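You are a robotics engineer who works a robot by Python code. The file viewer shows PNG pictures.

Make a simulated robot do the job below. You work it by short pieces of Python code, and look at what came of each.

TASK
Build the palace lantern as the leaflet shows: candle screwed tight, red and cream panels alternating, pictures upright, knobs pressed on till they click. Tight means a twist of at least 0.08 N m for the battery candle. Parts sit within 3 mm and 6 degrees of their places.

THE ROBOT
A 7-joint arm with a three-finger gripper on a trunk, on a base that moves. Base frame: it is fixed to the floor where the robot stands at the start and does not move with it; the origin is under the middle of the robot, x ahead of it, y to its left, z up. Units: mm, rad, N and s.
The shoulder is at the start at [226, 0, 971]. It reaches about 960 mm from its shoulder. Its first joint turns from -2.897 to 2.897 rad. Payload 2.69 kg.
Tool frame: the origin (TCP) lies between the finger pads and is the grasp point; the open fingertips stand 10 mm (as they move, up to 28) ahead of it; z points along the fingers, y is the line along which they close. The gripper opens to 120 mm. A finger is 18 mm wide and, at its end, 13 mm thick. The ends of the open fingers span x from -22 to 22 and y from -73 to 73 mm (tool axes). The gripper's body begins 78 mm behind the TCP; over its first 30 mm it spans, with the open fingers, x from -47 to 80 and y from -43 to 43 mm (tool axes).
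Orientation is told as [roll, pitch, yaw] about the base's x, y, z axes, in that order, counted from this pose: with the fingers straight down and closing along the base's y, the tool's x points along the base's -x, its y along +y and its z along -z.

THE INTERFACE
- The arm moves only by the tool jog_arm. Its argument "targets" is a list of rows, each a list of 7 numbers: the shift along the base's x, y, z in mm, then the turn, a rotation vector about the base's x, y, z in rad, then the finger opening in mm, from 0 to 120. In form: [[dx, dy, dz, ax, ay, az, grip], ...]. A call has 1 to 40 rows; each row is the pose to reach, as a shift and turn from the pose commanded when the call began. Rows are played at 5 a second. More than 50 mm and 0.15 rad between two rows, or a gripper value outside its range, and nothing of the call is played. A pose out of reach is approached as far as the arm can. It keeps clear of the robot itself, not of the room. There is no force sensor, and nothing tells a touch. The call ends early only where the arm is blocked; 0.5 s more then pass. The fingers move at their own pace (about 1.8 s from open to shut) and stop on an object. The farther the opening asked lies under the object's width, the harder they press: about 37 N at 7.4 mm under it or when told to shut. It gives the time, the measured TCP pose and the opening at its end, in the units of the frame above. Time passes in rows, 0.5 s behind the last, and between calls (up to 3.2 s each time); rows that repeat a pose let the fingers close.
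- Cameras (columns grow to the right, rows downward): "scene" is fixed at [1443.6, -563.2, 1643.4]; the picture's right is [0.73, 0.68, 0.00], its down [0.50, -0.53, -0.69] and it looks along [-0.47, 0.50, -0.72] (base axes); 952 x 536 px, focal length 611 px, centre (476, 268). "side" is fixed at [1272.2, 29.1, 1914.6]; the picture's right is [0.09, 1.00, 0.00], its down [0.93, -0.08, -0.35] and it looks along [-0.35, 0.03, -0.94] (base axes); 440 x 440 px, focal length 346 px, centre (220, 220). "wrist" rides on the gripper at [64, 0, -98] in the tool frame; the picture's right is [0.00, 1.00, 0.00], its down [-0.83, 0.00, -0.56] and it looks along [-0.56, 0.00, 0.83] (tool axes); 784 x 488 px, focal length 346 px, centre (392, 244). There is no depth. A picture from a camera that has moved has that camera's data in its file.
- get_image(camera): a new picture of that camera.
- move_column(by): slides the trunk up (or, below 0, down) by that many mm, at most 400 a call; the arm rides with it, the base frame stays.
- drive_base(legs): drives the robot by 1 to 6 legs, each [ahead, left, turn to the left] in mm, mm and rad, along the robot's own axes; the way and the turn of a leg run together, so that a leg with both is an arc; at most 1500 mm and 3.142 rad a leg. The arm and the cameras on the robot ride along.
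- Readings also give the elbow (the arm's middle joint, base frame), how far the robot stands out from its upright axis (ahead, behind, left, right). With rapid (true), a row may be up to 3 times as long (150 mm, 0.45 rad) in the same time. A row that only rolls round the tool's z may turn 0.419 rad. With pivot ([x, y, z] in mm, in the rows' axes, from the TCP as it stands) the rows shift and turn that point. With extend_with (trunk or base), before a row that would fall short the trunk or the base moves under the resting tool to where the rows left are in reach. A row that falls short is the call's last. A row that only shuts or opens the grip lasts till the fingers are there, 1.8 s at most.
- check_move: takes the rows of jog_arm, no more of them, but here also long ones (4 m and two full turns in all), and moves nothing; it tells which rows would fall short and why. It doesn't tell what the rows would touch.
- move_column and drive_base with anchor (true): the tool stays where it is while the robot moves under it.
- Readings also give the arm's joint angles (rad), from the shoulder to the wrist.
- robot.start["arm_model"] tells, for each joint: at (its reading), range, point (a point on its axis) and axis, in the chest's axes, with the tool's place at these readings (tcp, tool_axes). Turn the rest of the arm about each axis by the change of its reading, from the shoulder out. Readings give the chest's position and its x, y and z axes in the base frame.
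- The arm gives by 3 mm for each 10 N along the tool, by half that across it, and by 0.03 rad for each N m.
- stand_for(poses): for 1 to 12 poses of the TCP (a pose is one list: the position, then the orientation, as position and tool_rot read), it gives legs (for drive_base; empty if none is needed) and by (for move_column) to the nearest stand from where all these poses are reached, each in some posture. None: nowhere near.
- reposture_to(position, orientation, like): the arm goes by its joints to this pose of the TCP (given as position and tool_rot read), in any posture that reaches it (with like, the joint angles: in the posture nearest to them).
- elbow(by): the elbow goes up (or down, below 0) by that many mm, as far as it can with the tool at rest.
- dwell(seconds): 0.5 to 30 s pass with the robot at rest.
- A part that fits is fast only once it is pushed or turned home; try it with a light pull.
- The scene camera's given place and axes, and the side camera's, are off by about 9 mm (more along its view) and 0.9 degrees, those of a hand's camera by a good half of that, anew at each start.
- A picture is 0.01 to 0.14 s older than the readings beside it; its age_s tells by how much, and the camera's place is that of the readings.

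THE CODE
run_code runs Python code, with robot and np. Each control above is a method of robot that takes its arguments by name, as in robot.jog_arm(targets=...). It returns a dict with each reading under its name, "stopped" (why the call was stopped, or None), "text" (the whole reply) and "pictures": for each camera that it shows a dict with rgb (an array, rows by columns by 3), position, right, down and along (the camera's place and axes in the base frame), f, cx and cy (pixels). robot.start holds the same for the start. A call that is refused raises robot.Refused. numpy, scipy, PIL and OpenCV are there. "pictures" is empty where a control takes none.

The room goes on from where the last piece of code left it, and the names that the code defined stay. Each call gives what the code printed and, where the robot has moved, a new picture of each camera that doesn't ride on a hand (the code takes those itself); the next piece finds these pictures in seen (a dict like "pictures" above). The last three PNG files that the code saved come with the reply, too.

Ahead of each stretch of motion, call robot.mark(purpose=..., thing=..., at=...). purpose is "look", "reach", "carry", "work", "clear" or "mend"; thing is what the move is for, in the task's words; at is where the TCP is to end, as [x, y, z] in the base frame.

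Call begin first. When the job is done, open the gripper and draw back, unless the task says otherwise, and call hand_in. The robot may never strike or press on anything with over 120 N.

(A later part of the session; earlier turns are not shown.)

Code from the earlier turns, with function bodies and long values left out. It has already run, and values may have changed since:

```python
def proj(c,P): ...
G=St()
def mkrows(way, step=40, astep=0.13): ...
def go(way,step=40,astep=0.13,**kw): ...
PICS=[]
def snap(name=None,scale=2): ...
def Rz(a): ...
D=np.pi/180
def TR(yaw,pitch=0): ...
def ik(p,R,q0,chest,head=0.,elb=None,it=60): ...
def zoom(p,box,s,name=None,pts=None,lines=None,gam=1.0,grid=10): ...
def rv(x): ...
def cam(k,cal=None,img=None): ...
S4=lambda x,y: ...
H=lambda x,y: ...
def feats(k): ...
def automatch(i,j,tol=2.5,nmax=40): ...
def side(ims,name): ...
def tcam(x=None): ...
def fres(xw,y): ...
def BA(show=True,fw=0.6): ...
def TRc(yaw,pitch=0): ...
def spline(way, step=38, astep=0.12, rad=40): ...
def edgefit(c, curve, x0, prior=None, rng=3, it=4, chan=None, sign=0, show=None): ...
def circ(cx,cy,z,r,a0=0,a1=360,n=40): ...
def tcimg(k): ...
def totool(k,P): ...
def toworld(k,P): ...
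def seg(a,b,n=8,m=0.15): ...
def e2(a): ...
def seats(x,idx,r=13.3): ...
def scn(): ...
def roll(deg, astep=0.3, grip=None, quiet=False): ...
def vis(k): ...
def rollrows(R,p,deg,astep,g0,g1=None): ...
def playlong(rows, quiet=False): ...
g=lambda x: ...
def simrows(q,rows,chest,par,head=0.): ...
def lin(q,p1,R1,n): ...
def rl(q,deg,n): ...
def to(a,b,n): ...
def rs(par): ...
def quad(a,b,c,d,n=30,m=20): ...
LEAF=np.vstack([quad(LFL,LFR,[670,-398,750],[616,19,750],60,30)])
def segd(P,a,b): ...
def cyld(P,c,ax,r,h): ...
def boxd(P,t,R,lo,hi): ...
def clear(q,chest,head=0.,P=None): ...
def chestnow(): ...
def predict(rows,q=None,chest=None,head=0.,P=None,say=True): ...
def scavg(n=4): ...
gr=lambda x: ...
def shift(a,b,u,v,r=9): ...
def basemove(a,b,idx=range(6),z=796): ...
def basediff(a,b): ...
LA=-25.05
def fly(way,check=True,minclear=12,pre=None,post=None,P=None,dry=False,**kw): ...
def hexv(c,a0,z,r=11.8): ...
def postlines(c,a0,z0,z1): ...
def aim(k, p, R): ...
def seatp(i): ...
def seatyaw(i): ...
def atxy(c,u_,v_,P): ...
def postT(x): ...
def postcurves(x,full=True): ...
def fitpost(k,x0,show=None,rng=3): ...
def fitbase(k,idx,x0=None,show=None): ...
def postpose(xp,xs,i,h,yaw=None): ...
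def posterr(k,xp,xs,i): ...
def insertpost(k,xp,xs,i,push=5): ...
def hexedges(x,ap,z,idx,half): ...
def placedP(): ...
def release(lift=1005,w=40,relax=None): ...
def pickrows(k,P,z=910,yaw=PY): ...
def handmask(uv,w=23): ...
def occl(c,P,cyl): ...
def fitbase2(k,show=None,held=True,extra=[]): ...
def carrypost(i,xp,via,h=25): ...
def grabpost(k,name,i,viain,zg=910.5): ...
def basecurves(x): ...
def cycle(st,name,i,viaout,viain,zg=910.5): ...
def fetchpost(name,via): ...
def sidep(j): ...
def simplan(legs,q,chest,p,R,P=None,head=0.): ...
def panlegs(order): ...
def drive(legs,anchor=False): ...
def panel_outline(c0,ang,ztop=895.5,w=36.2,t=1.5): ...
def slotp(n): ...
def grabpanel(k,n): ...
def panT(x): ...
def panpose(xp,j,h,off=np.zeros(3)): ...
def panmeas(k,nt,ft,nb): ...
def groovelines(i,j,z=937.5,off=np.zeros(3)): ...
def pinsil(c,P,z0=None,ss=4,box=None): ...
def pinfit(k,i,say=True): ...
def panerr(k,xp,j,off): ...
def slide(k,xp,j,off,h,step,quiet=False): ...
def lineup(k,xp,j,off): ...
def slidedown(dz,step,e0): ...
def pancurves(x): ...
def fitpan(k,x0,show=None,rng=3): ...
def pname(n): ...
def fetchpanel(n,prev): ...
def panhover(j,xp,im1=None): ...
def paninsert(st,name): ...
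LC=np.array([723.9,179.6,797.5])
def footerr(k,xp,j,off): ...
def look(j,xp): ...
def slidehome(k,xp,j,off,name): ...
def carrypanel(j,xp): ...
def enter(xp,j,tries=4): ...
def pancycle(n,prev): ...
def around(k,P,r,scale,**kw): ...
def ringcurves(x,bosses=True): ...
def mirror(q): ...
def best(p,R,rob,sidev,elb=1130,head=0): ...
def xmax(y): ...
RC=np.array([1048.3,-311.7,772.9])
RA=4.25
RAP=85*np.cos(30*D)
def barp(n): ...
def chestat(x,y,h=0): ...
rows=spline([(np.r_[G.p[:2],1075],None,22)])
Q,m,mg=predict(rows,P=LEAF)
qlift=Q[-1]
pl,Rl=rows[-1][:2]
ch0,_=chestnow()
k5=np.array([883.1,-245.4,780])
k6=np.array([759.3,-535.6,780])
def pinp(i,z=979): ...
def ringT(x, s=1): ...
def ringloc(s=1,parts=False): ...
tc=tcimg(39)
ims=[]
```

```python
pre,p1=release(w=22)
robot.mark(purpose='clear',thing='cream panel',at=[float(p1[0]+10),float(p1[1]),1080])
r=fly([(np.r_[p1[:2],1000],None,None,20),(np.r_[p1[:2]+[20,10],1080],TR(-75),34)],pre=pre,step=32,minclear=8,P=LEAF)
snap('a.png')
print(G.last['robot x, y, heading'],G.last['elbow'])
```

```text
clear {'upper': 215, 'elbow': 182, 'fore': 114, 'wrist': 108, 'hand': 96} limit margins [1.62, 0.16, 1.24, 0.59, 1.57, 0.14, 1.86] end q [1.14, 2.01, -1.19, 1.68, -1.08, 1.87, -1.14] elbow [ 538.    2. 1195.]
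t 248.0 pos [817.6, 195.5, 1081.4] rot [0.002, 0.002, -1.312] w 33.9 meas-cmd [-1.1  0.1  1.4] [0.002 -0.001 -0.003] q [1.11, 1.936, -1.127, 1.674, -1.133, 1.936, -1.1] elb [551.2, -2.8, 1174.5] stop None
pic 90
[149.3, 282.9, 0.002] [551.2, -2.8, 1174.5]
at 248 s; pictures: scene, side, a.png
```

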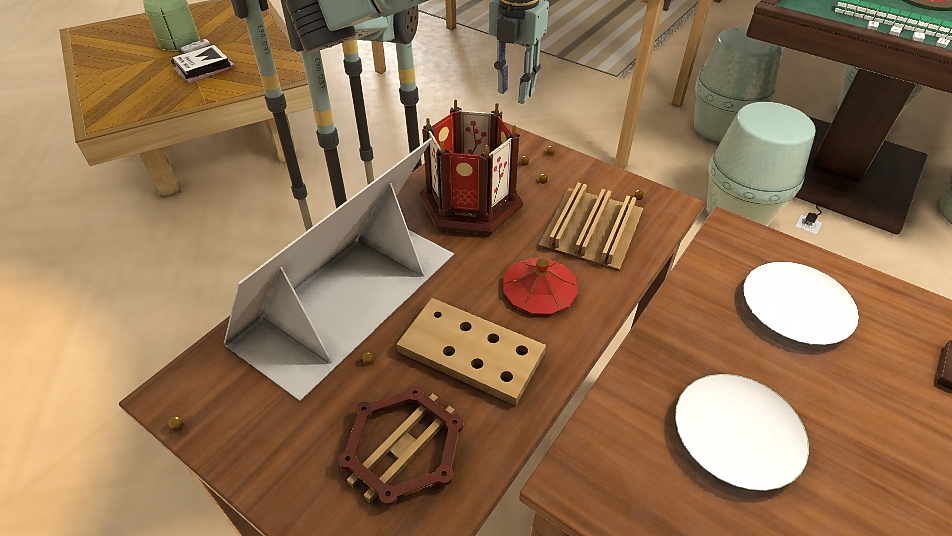

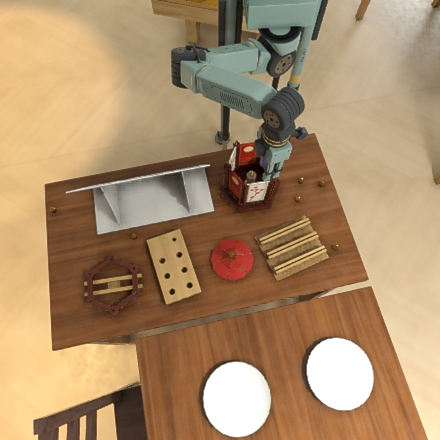

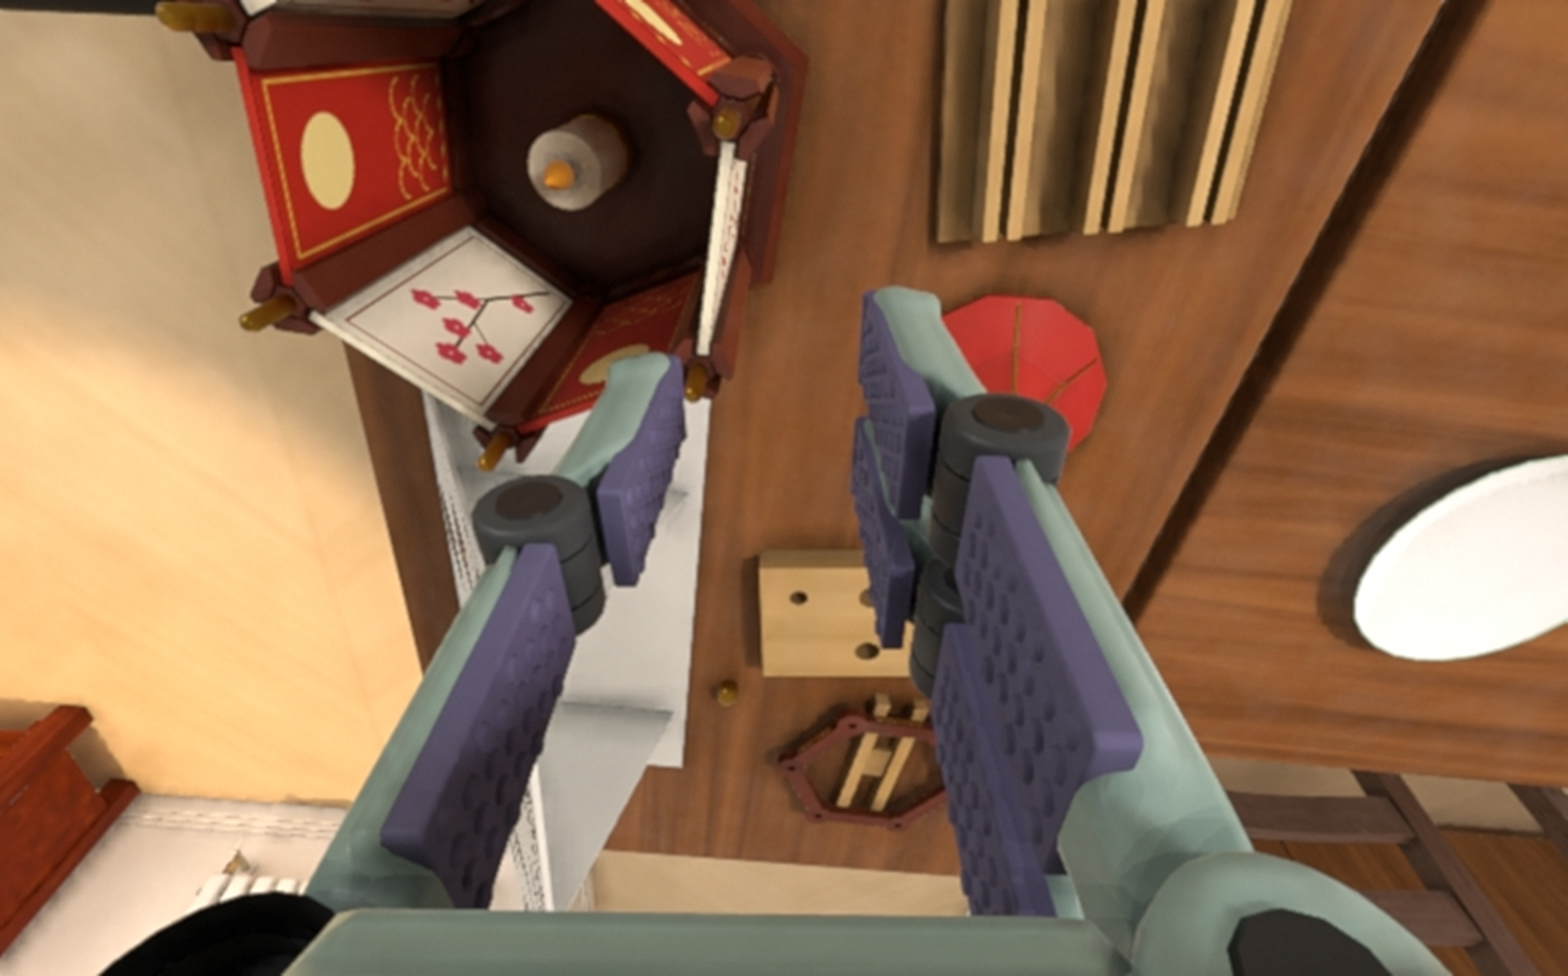

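```python
for i in range(6): pinfit(90,i)
robot.mark(purpose='reach',thing='top ring',at=list(map(float,barp(214.25))))
x,y,h=G.last['robot x, y, heading']
d=Rz(-h)@[310-x,-468-y,0]
r=drive([[float(d[0]),float(d[1]),0]])
snap('a.png');print(G.p,G.mp)
```

```text
pin 0 offset [-1.1 -0.6] area ratio 0.65
pin 1 offset [-1.1 -0.3] area ratio 0.64
pin 4 offset [-2.7 -1.7] area ratio 0.73
clock: 254.3
position: [973.1, -567.1, 1081.4]
tool_rot: [0.002, 0.001, -1.322]
width: 33.9
joint angles: [1.112, 1.936, -1.127, 1.677, -1.133, 1.936, -1.098]
elbow: [705.4, -763.1, 1174.6]
trunk travel left (down, up): [-607.0, 6.0]
robot x, y, heading: [305.6, -478.0, -0.01]
stands out: [720.0, 306.0, 306.0, 352.0]
chest position: [430.3, -475.8, 1030.3]
chest axes: [[1.0, -0.0081, 0.0001], [0.0081, 1.0, -0.0002], [-0.0001, 0.0002, 1.0]]
pic 91
[ 973.9 -567.1 1080.4] [ 973.1 -567.1 1081.4]
at 254 s; pictures: scene, side, a.png
```

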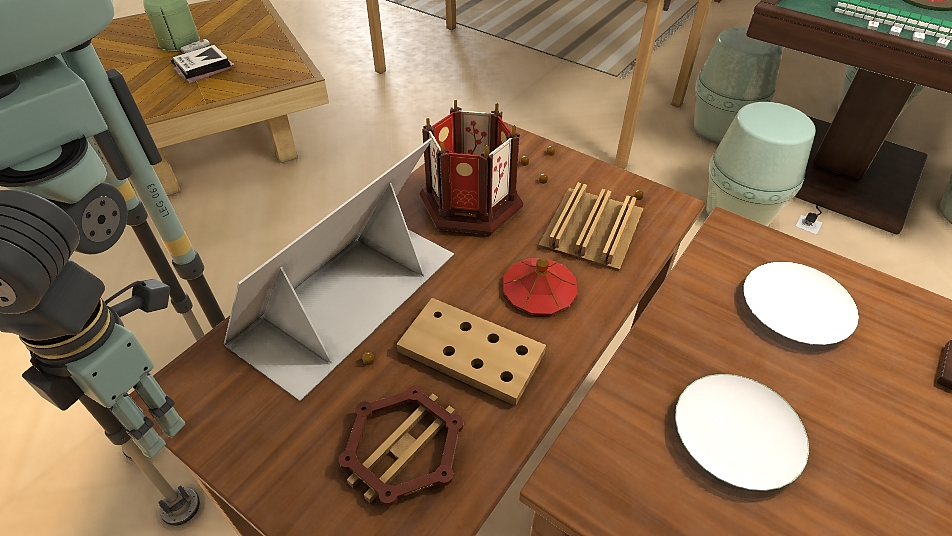

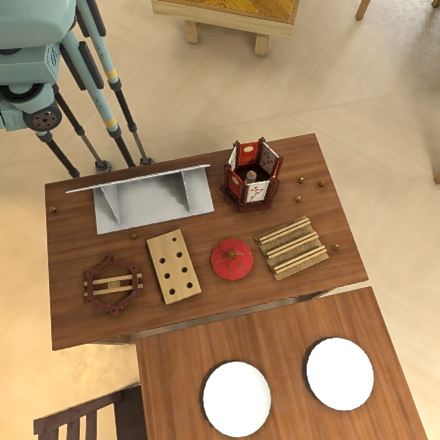

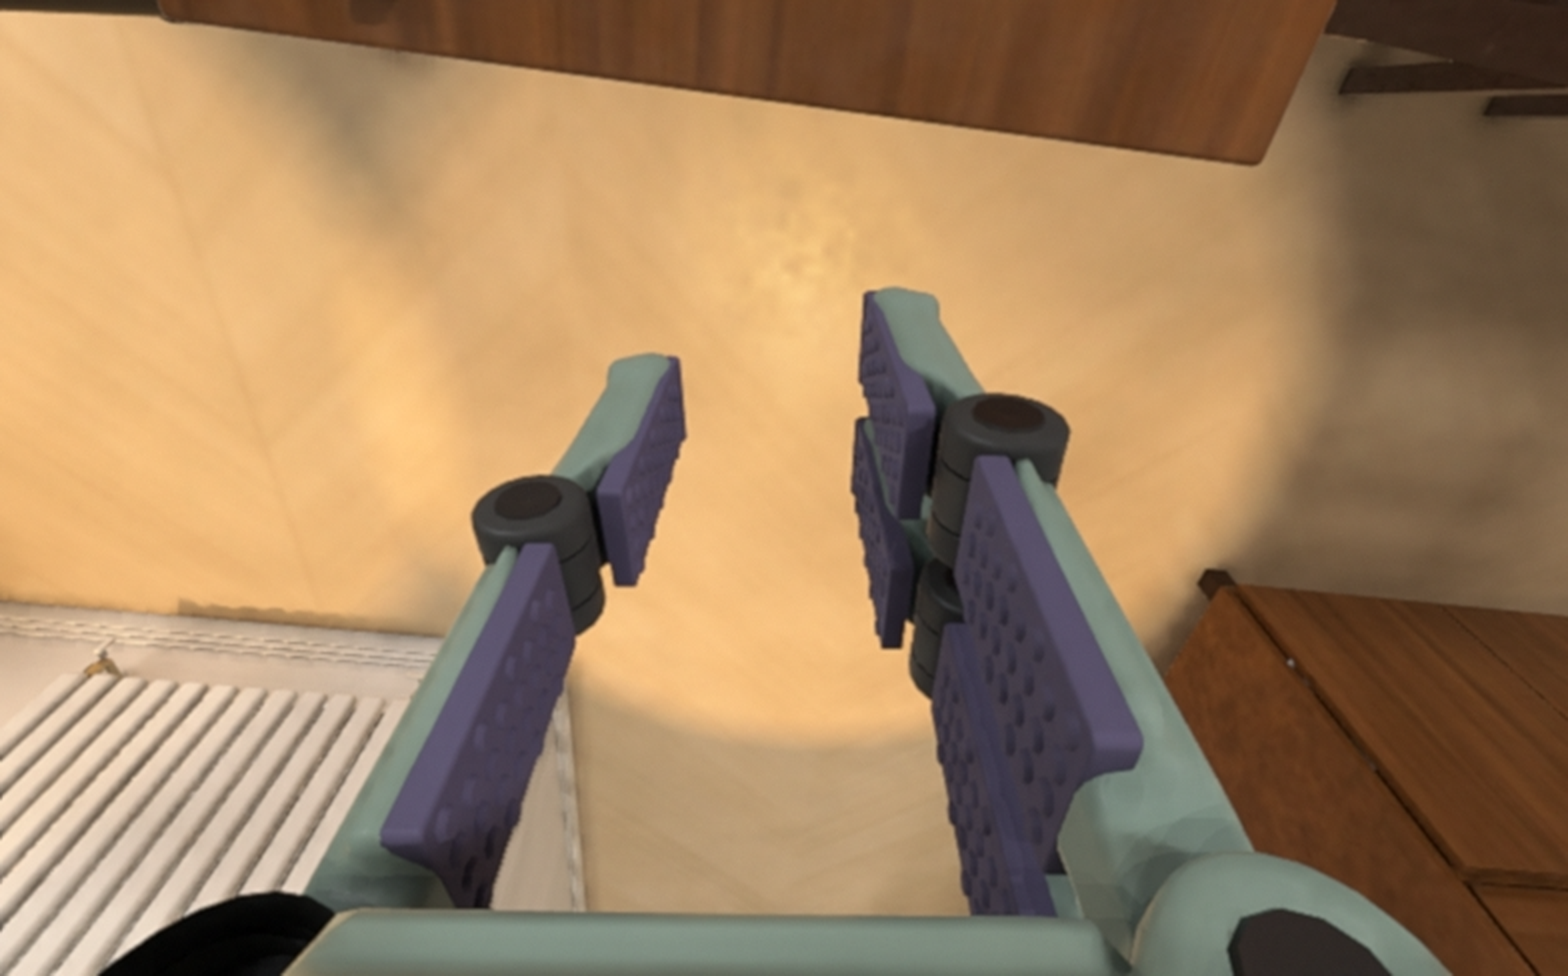

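```python
b=barp(214.25);YG=-55.75
r=fly([(b+[-3,-15,150],TR(YG),30,60),(b+[0,0,55],TR(YG),27)],P=LEAF,minclear=30)
snap();k=len(PICS)-1;c=cam(k)
def visL(c,Ls,w):
    out=[]
    for L in Ls:
        u=proj(c,L);d=(L-c['position'])@c['along']
        ok=(d>20)&(u[:,0]>5)&(u[:,0]<779)&(u[:,1]>5)&(u[:,1]<483)&~handmask(u,w)
        out.append(ok)
    return out
xq=np.array([*RC,RA,85,16,13.7,3.6]);M=visL(c,ringcurves(xq),G.w)
f=lambda x:[L[m] for L,m in zip(ringcurves(np.r_[x,85,16,13.7,3.6]),M) if m.sum()>3]
x,e,n=edgefit(c,f,xq[:4],prior=[5,5,2,5],rng=5,it=6);print(x.round(2),e,n)
zoom(c,(0,0,784,488),2,'a.png',lines=[proj(c,L) for L in f(x)],gam=.8,grid=0)
```

```text
clear {'upper': 193, 'elbow': 247, 'fore': 114, 'wrist': 109, 'hand': 100} limit margins [1.75, 0.19, 0.99, 0.66, 1.44, 0.11, 1.89] end q [0.68, 1.73, -1.58, 1.9, -1.42, 1.51, -0.96] elbow [ 826. -677. 1087.]
t 256.9 pos [985.2, -352.5, 835.6] rot [0.009, 0.0, -0.979] w 26.7 meas-cmd [-2.3  0.6 -0.4] [0.005 -0.007 -0.006] q [0.686, 1.688, -1.545, 1.911, -1.456, 1.55, -0.944] elb [824.0, -681.3, 1073.3] stop None
pic 92
[1047.4 -311.2  772.3    4.2] 0.41 148
at 257 s; pictures: scene, side, a.png
```

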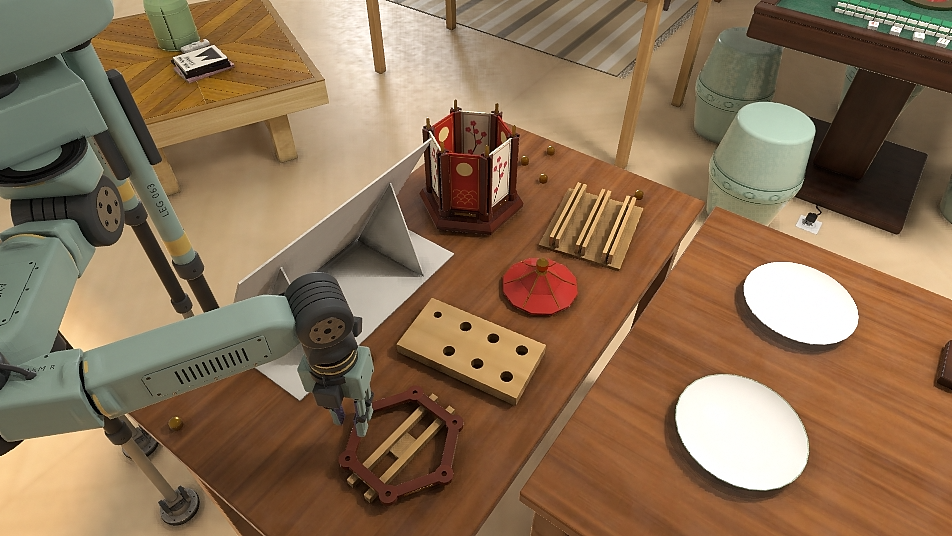

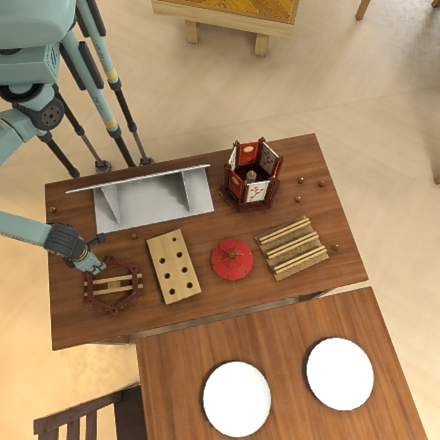

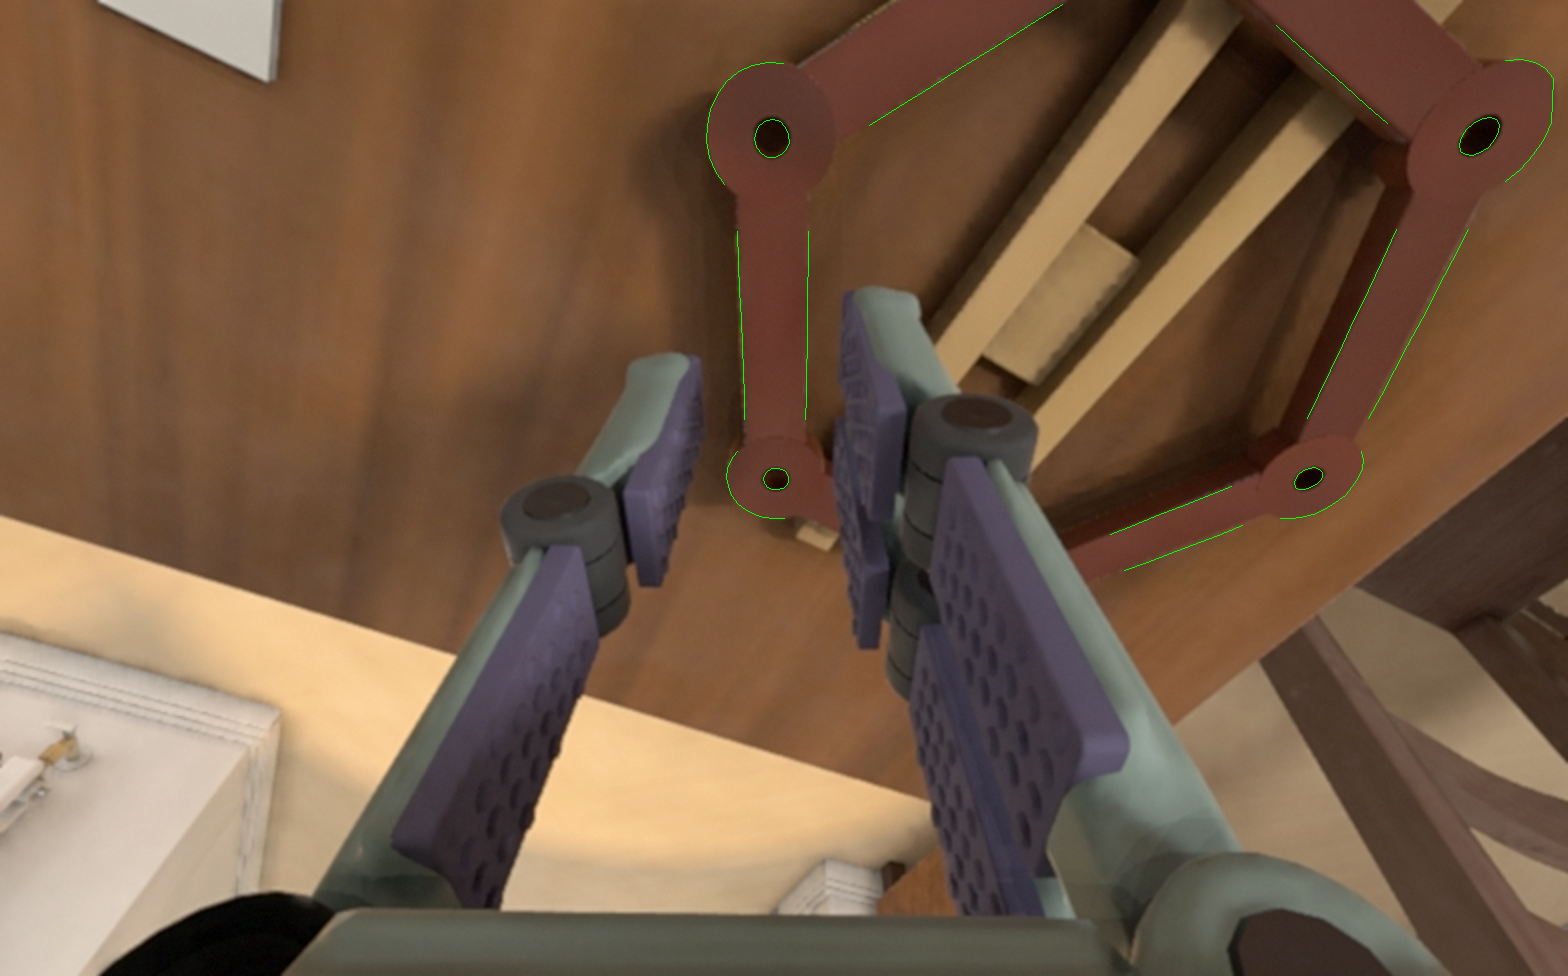

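```python
mid=np.r_[(x[:3]+RAP*e2(x[3]+210))[:2],x[2]+11]
p,Rc=aim(k,mid,TR(x[3]-60))
r=fly(None,pre=mkrows([(p+[0,0,24],Rc,26,28),(p,Rc,24,12),(None,None,0)]),P=LEAF,minclear=30)
snap();k0=len(PICS)-1
def ringpts(x):
    R=rv(np.array(x[3:6])*D);L,V=ringloc(1);return [l@R.T+x[:3] for l in L],V@R.T+x[:3]
def fitring(k,x0,rng=4,name=None):
    tc=tcimg(k);M=visL(tc,ringpts(np.array(x0,float))[0],PICS[k]['w'])
    f=lambda x:[L[m] for L,m in zip(ringpts(x)[0],M) if m.sum()>3]
    x,e,n=edgefit(tc,f,x0,prior=[3,3,3,4,3,3],rng=rng,it=6);print('ring in hand',x.round(2).tolist(),e,n)
    if name: zoom(tc,(250,0,784,400),3,name,lines=[proj(tc,L) for L in f(x)],gam=.7,grid=0)
    return x
xg=fitring(k0,[0,0,11,0,0,0],name='a.png')
if 12<G.w<18:
    robot.mark(purpose='carry',thing='top ring',at=[*map(float,sidep(4)[:2]),959])
    go([(G.p+[0,0,12],None,None,6),(G.p+[0,0,45],None,None,17)])
    snap();xh=fitring(len(PICS)-1,xg,rng=8,name='b.png')
```

```text
clear {'upper': 185, 'elbow': 242, 'fore': 104, 'wrist': 104, 'hand': 113} limit margins [2.18, 0.48, 0.92, 0.66, 1.33, 0.46, 2.04] end q [0.67, 1.63, -1.64, 1.9, -1.54, 1.49, -0.96] elbow [ 832. -676. 1048.]
t 259.0 pos [986.8, -352.8, 782.7] rot [-0.004, -0.002, -0.972] w 16.1 meas-cmd [-1.1  0.2 -0.2] [0.000 -0.004 -0.003] q [0.672, 1.627, -1.641, 1.906, -1.539, 1.489, -0.948] elb [834.7, -676.4, 1047.7] stop None
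pic 93
ring in hand [0.38, -0.02, 10.3, -0.02, 0.24, 0.32] 0.26 99
t 260.2 pos [986.9, -352.5, 827.5] rot [-0.006, 0.0, -0.972] w 16.1 meas-cmd [-1.   0.5 -0.4] [0.001 -0.002 -0.003] q [0.675, 1.684, -1.566, 1.902, -1.459, 1.543, -0.953] elb [828.5, -678.2, 1071.2] stop None
pic 94
ring in hand [0.57, -0.05, 10.21, -0.01, 0.16, 0.34] 0.31 99
at 260 s; pictures: scene, side, a.png, b.png
```

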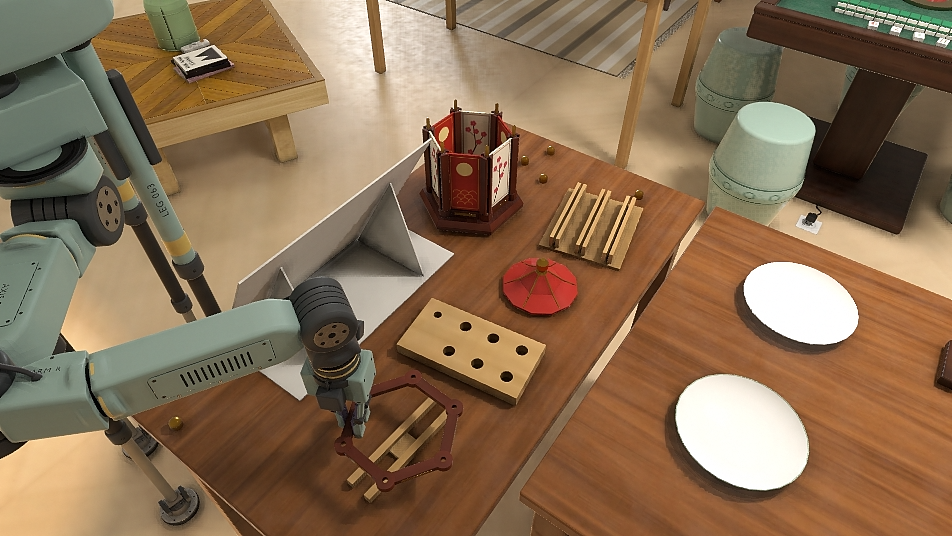

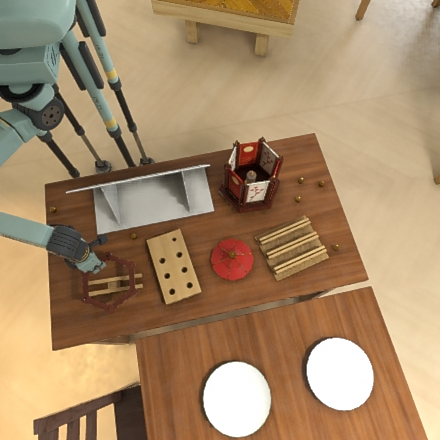

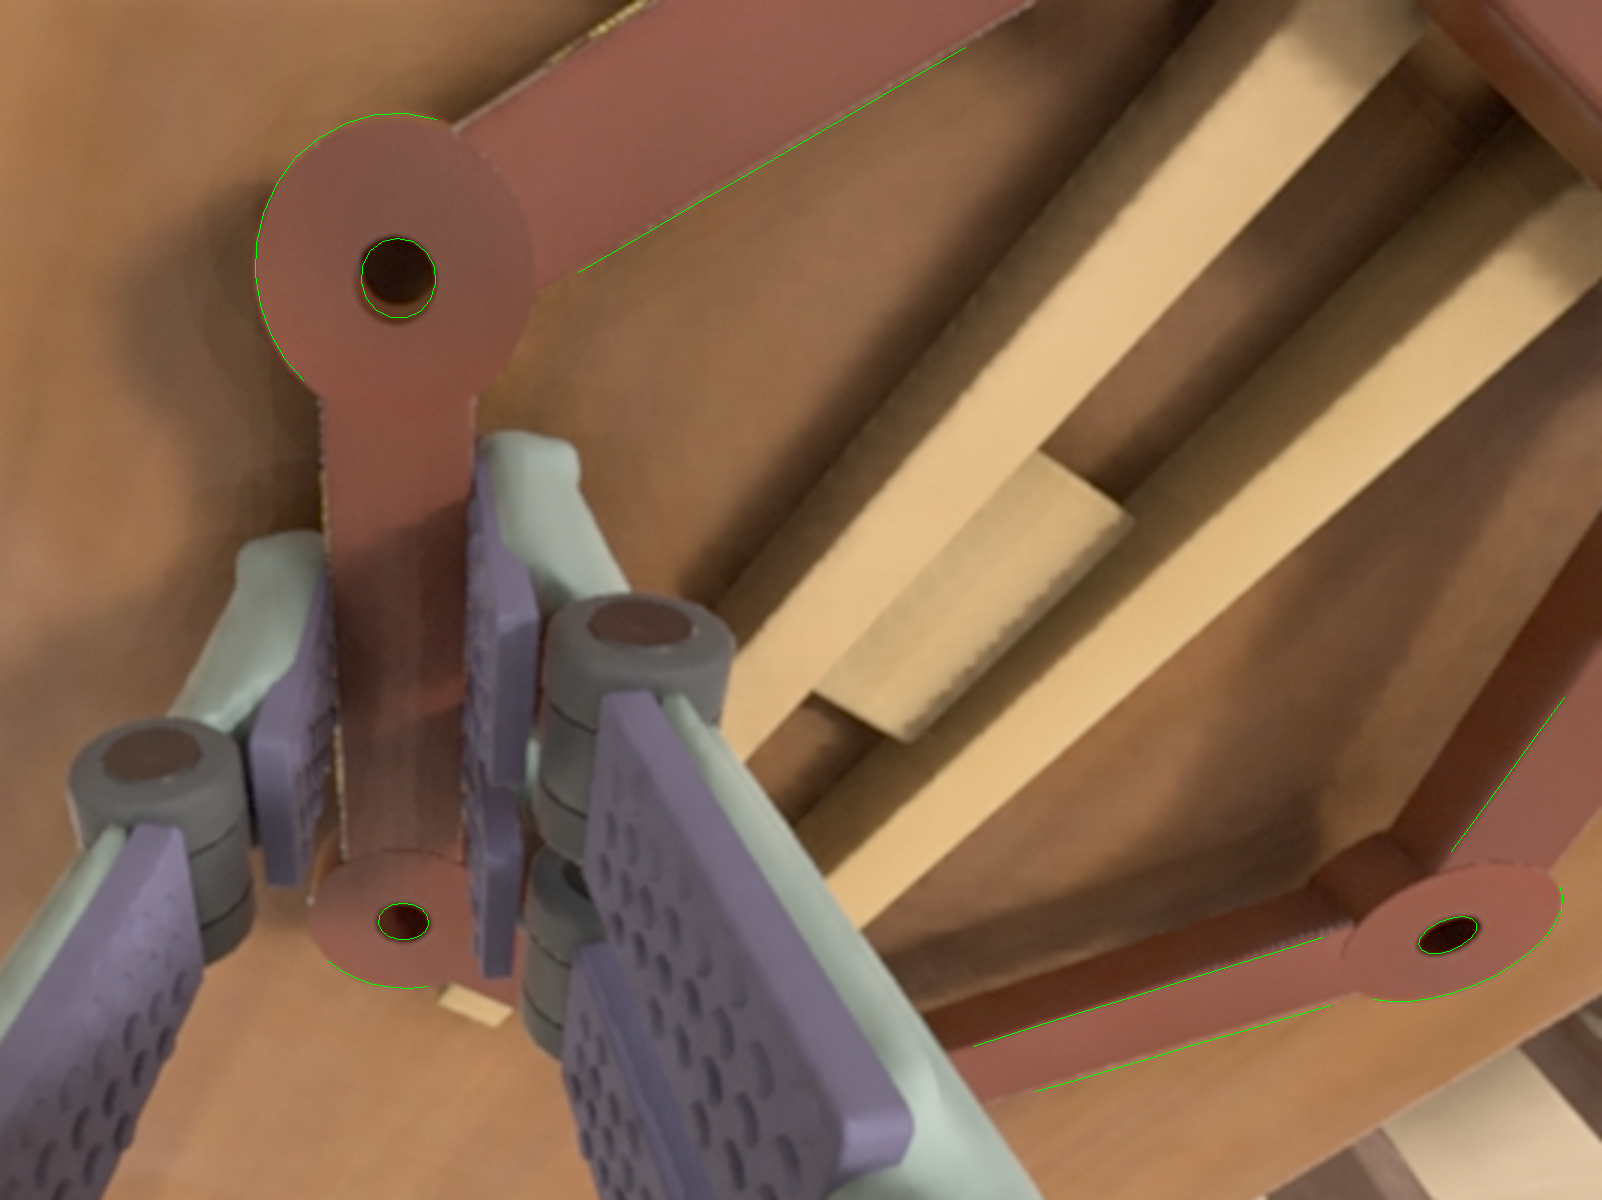

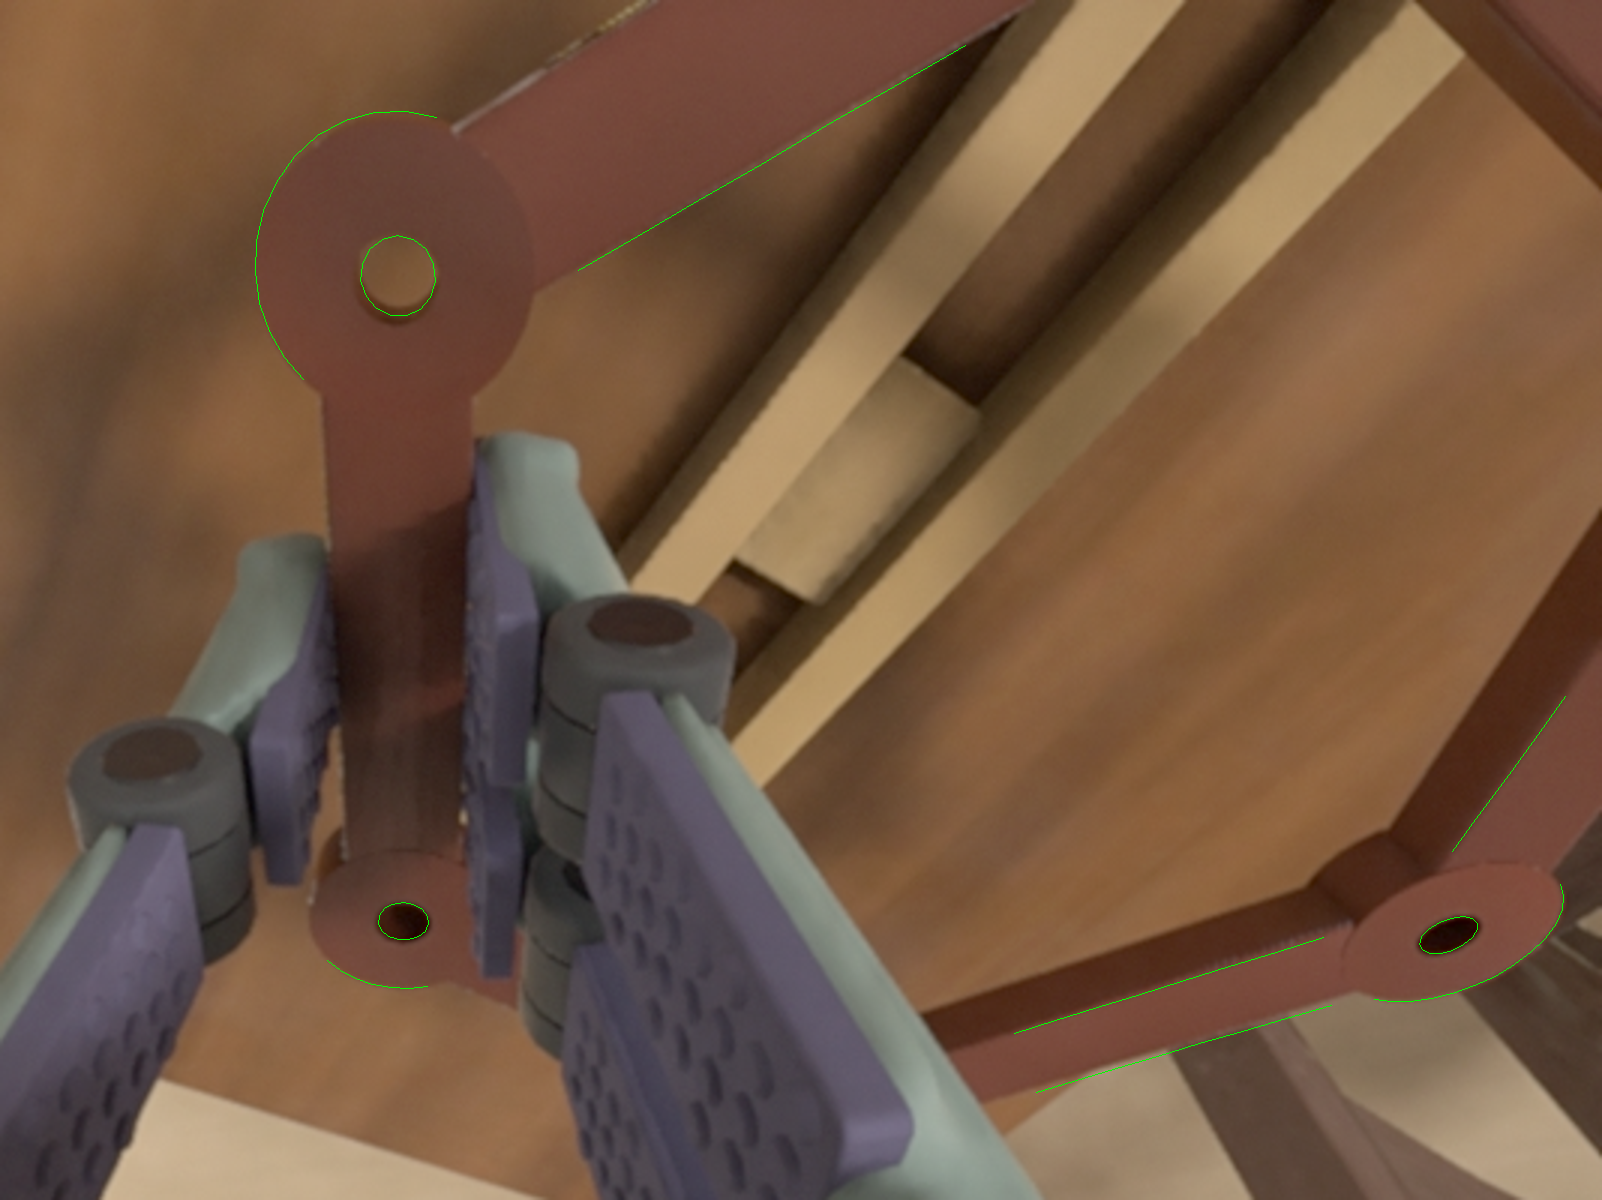

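```python
xh=np.array([0.25,-0.03,10.3,-0.02,0.2,0.3])
def ringpose(xh,ztop,C=None,A=None,j=4):
    C=LC if C is None else C;A=LA if A is None else A
    Rr=TR(A+30+60*j-270);o=np.r_[(C+RAP*e2(A+30+60*j))[:2],ztop]
    Rt=Rr@rv(xh[3:6]*D).T
    return o-Rt@xh[:3],Rt
p,R=ringpose(xh,1025);p0=G.p.copy()
way=[(p0+[-5,30,70],None,None,50),([930,-80,1010],TR(-42),None,80),([830,110,1052],TR(-30),None,60),(p+[20,2,12],R,None,20),(p+[1,0,0],R,None)]
rows=spline(way)
dm=[]
for pp,RR,_ in rows:
    L=np.vstack(ringpts(xh)[0]);W=np.vstack([L,L+[0,0,10]])@RR.T+pp
    dm.append(np.linalg.norm(W[:,None]-LEAF[None],axis=2).min())
print('ring to leaflet',np.round(min(dm)))
if min(dm)>35:
    r=fly(way,P=LEAF,minclear=25)
    snap('a.png');k=len(PICS)-1
    for i in range(6): pinfit(k,i)
```

```text
ring to leaflet 48.0
clear {'upper': 80, 'elbow': 74, 'fore': 106, 'wrist': 110, 'hand': 26} limit margins [2.11, 0.17, 1.0, 0.67, 1.42, 0.15, 1.89] end q [-0.74, 1.98, -1.53, 1.05, -1.23, 1.81, -0.88] elbow [ 752. -231. 1176.]
t 264.7 pos [694.5, 113.6, 1036.5] rot [-0.001, -0.004, -0.439] w 16.1 meas-cmd [0.6 0.7 1.2] [-0.001 -0.000 -0.007] q [-0.749, 1.967, -1.503, 1.042, -1.257, 1.824, -0.869] elb [753.1, -230.2, 1174.8] stop None
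pic 95
pin 1 offset [2.6 2.4] area ratio 1.15
pin 2 offset [-0.2  1.1] area ratio 0.89
at 265 s; pictures: scene, side, a.png
```

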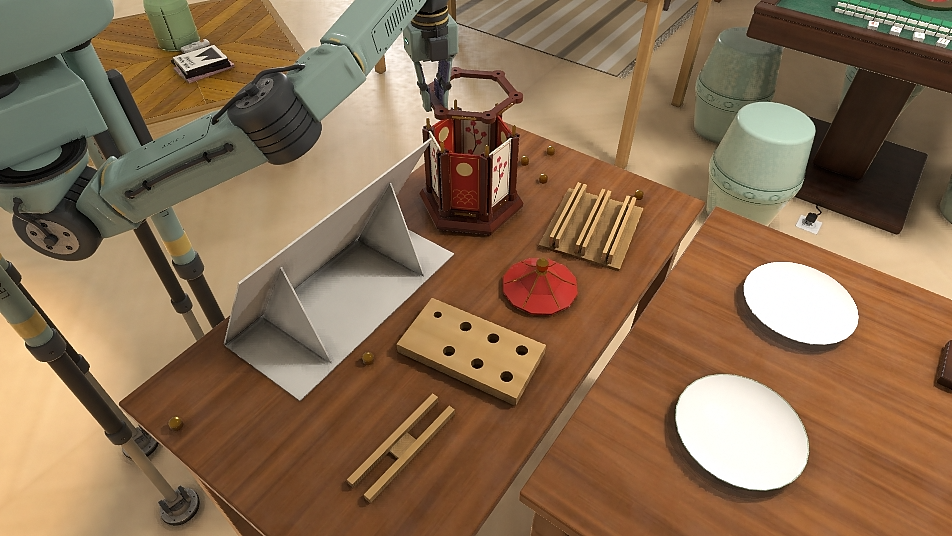

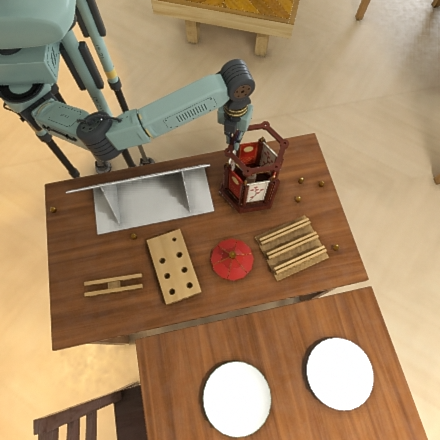

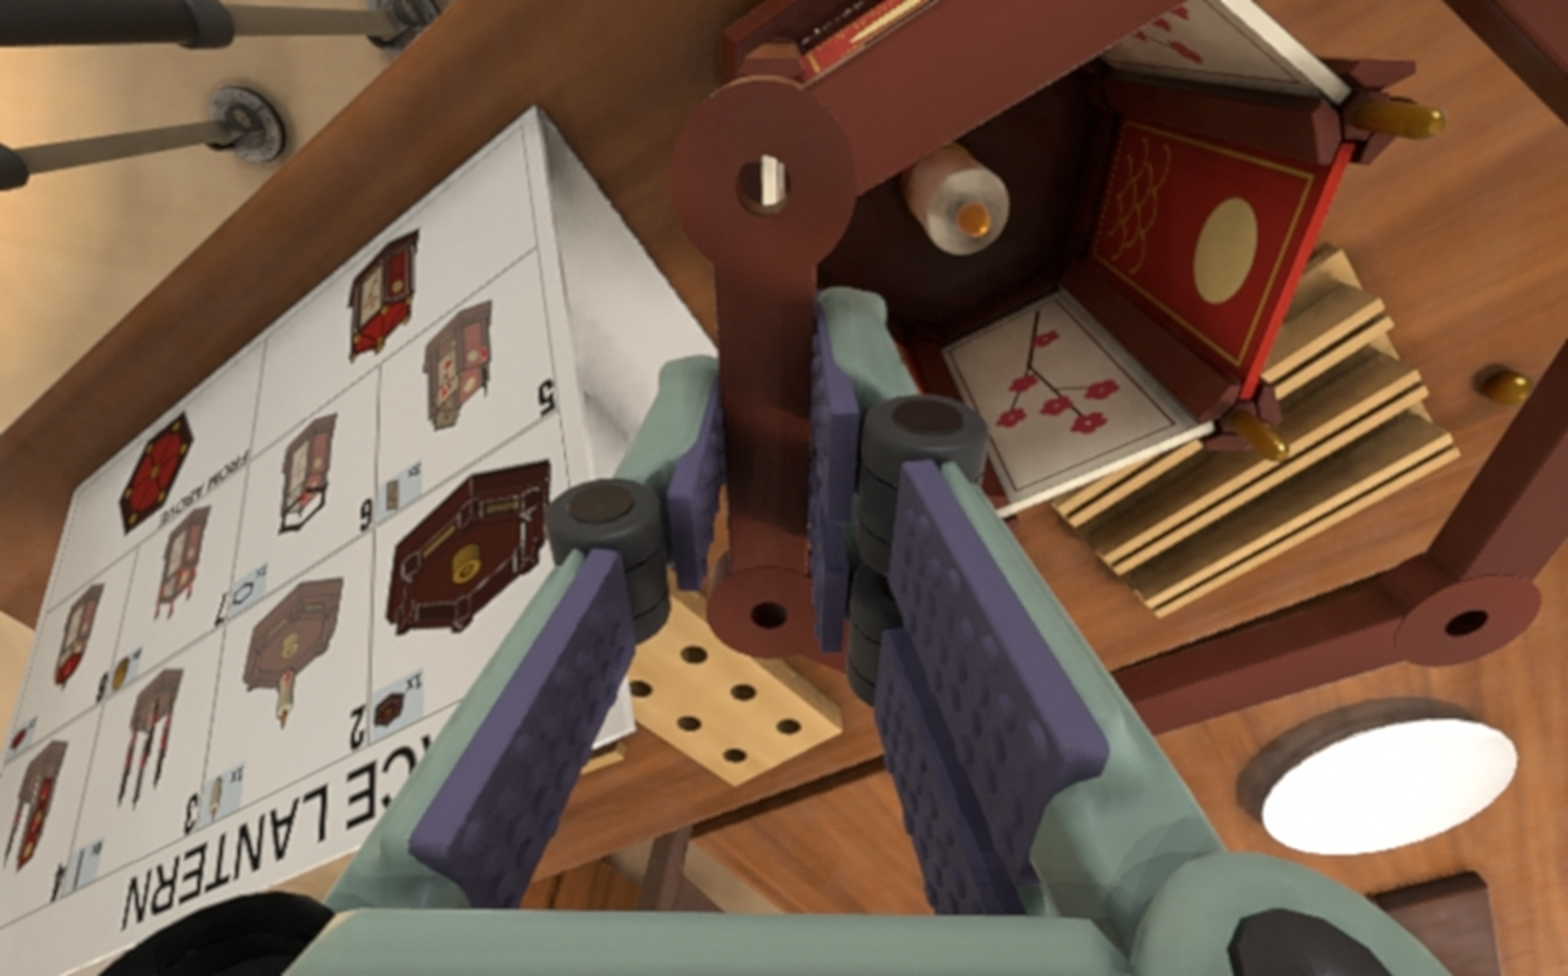

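```python
def pinlines(c,P):
    ce,ar,h=pinsil(c,np.array(P,float));return [np.vstack([h,h[:1]])]
def pinzoom(k,ids,offs=None,r=30,s=9):
    c=cam(k);ims=[]
    for n,i in enumerate(ids):
        P=seatp(i)+(offs[n] if offs is not None else 0)
        ims.append(around(k,np.r_[P[:2],952],r,s,gam=.7,lines=pinlines(c,P)+[proj(c,circ(*P[:2],960.5,2))]))
    return ims
side(pinzoom(95,[1,2]),'a.png')
xh2=fitring(95,xh)
side(pinzoom(90,[0,1,3,4,5],r=22,s=8),'b.png')
```

```text
ring in hand [0.45, -0.03, 10.22, 0.01, 0.25, 0.27] 0.27 95
at 265 s; pictures: a.png, b.png
```

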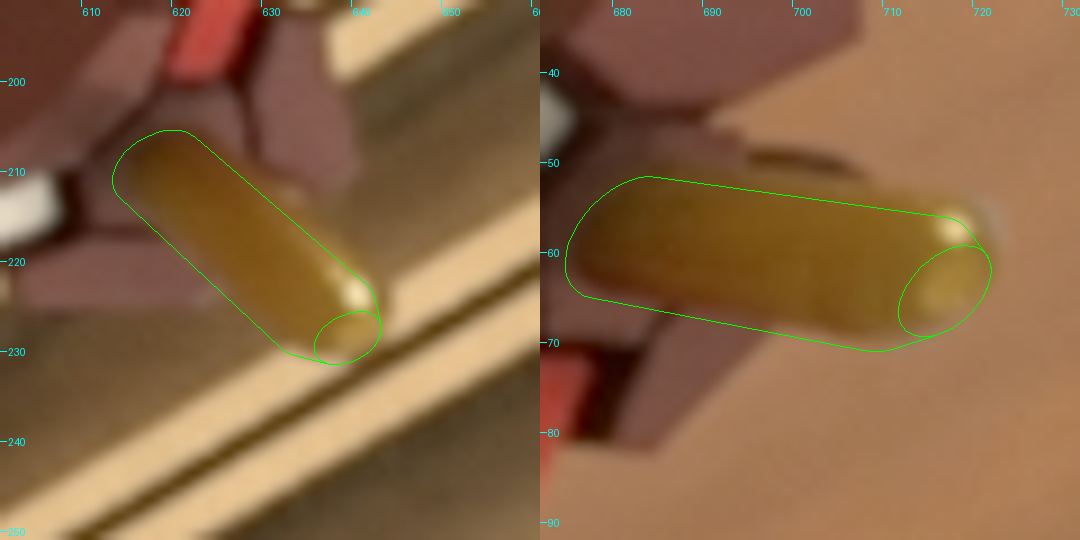

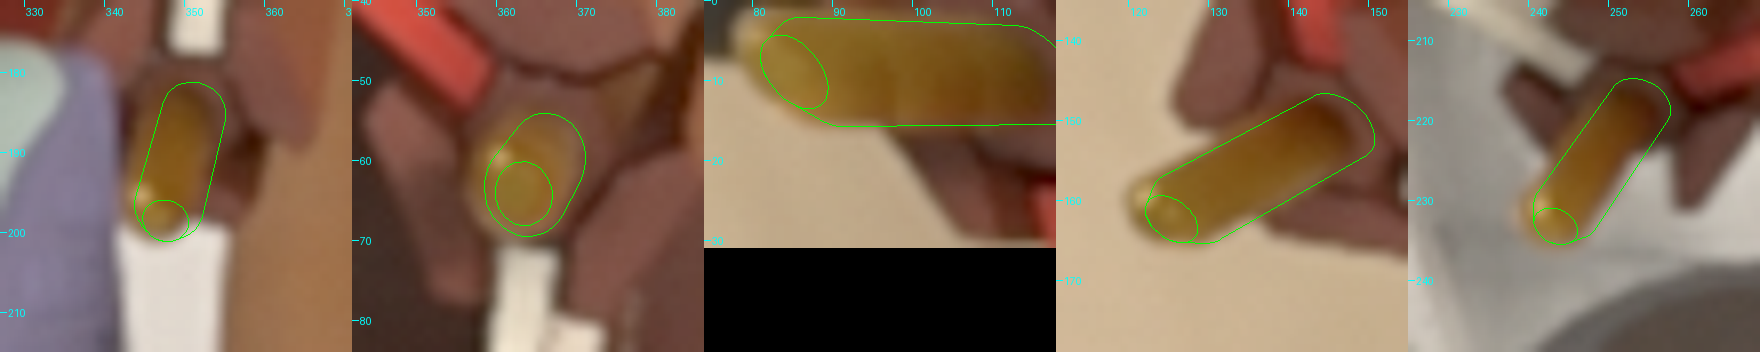

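```python
def holes(k,xh):
    c=cam(k);V=ringpts(xh)[1];W=V@c['tR'].T+c['tp'];out={}
    for w in W:
        i=min(range(6),key=lambda i:np.linalg.norm(seatp(i)[:2]-w[:2]));out[i]=np.r_[w[:2]-seatp(i)[:2],w[2]]
    print('holes-pins',{i:out[i].round(1).tolist() for i in sorted(out)});return out
def ringlook(xh,name='a.png'):
    snap();k=len(PICS)-1;h=holes(k,xh);c=cam(k);tc=tcimg(k);ims=[]
    for i,r,s in ((4,45,8),(1,45,8)):
        P=seatp(i);ims.append(around(k,np.r_[P[:2],958],r,s,gam=.65,lines=pinlines(c,P)+[proj(c,circ(*P[:2],960.5,2))]+[proj(tc,L) for L in ringpts(xh)[0]]))
    side(ims,name);return k,h
holes(95,xh)
p,R=aim(95,*ringpose(xh,975,C=LC+[-0.2,0.4,0]))
go([(p+[0,0,14],R,None,24),(p,R,None,7)])
k,h=ringlook(xh)
```

```text
holes-pins {0: [1.1, 0.7, 1026.5], 1: [1.4, 0.8, 1026.5], 2: [1.6, 1.1, 1026.5], 3: [1.4, 1.3, 1026.5], 4: [1.1, 1.3, 1026.5], 5: [0.9, 1.0, 1026.5]}
t 265.9 pos [692.6, 112.8, 984.4] rot [0.002, 0.004, -0.428] w 16.1 meas-cmd [-0.1  0.7  0.6] [0.005 0.006 0.000] q [-0.698, 1.901, -1.522, 1.164, -1.281, 1.738, -0.826] elb [769.8, -231.0, 1149.3] stop None
pic 96
holes-pins {0: [-0.9, 0.9, 974.3], 1: [-1.4, 0.8, 974.8], 2: [-1.7, 0.3, 975.4], 3: [-1.4, -0.1, 975.6], 4: [-0.8, -0.0, 975.1], 5: [-0.6, 0.4, 974.5]}
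at 266 s; pictures: scene, side, a.png
```

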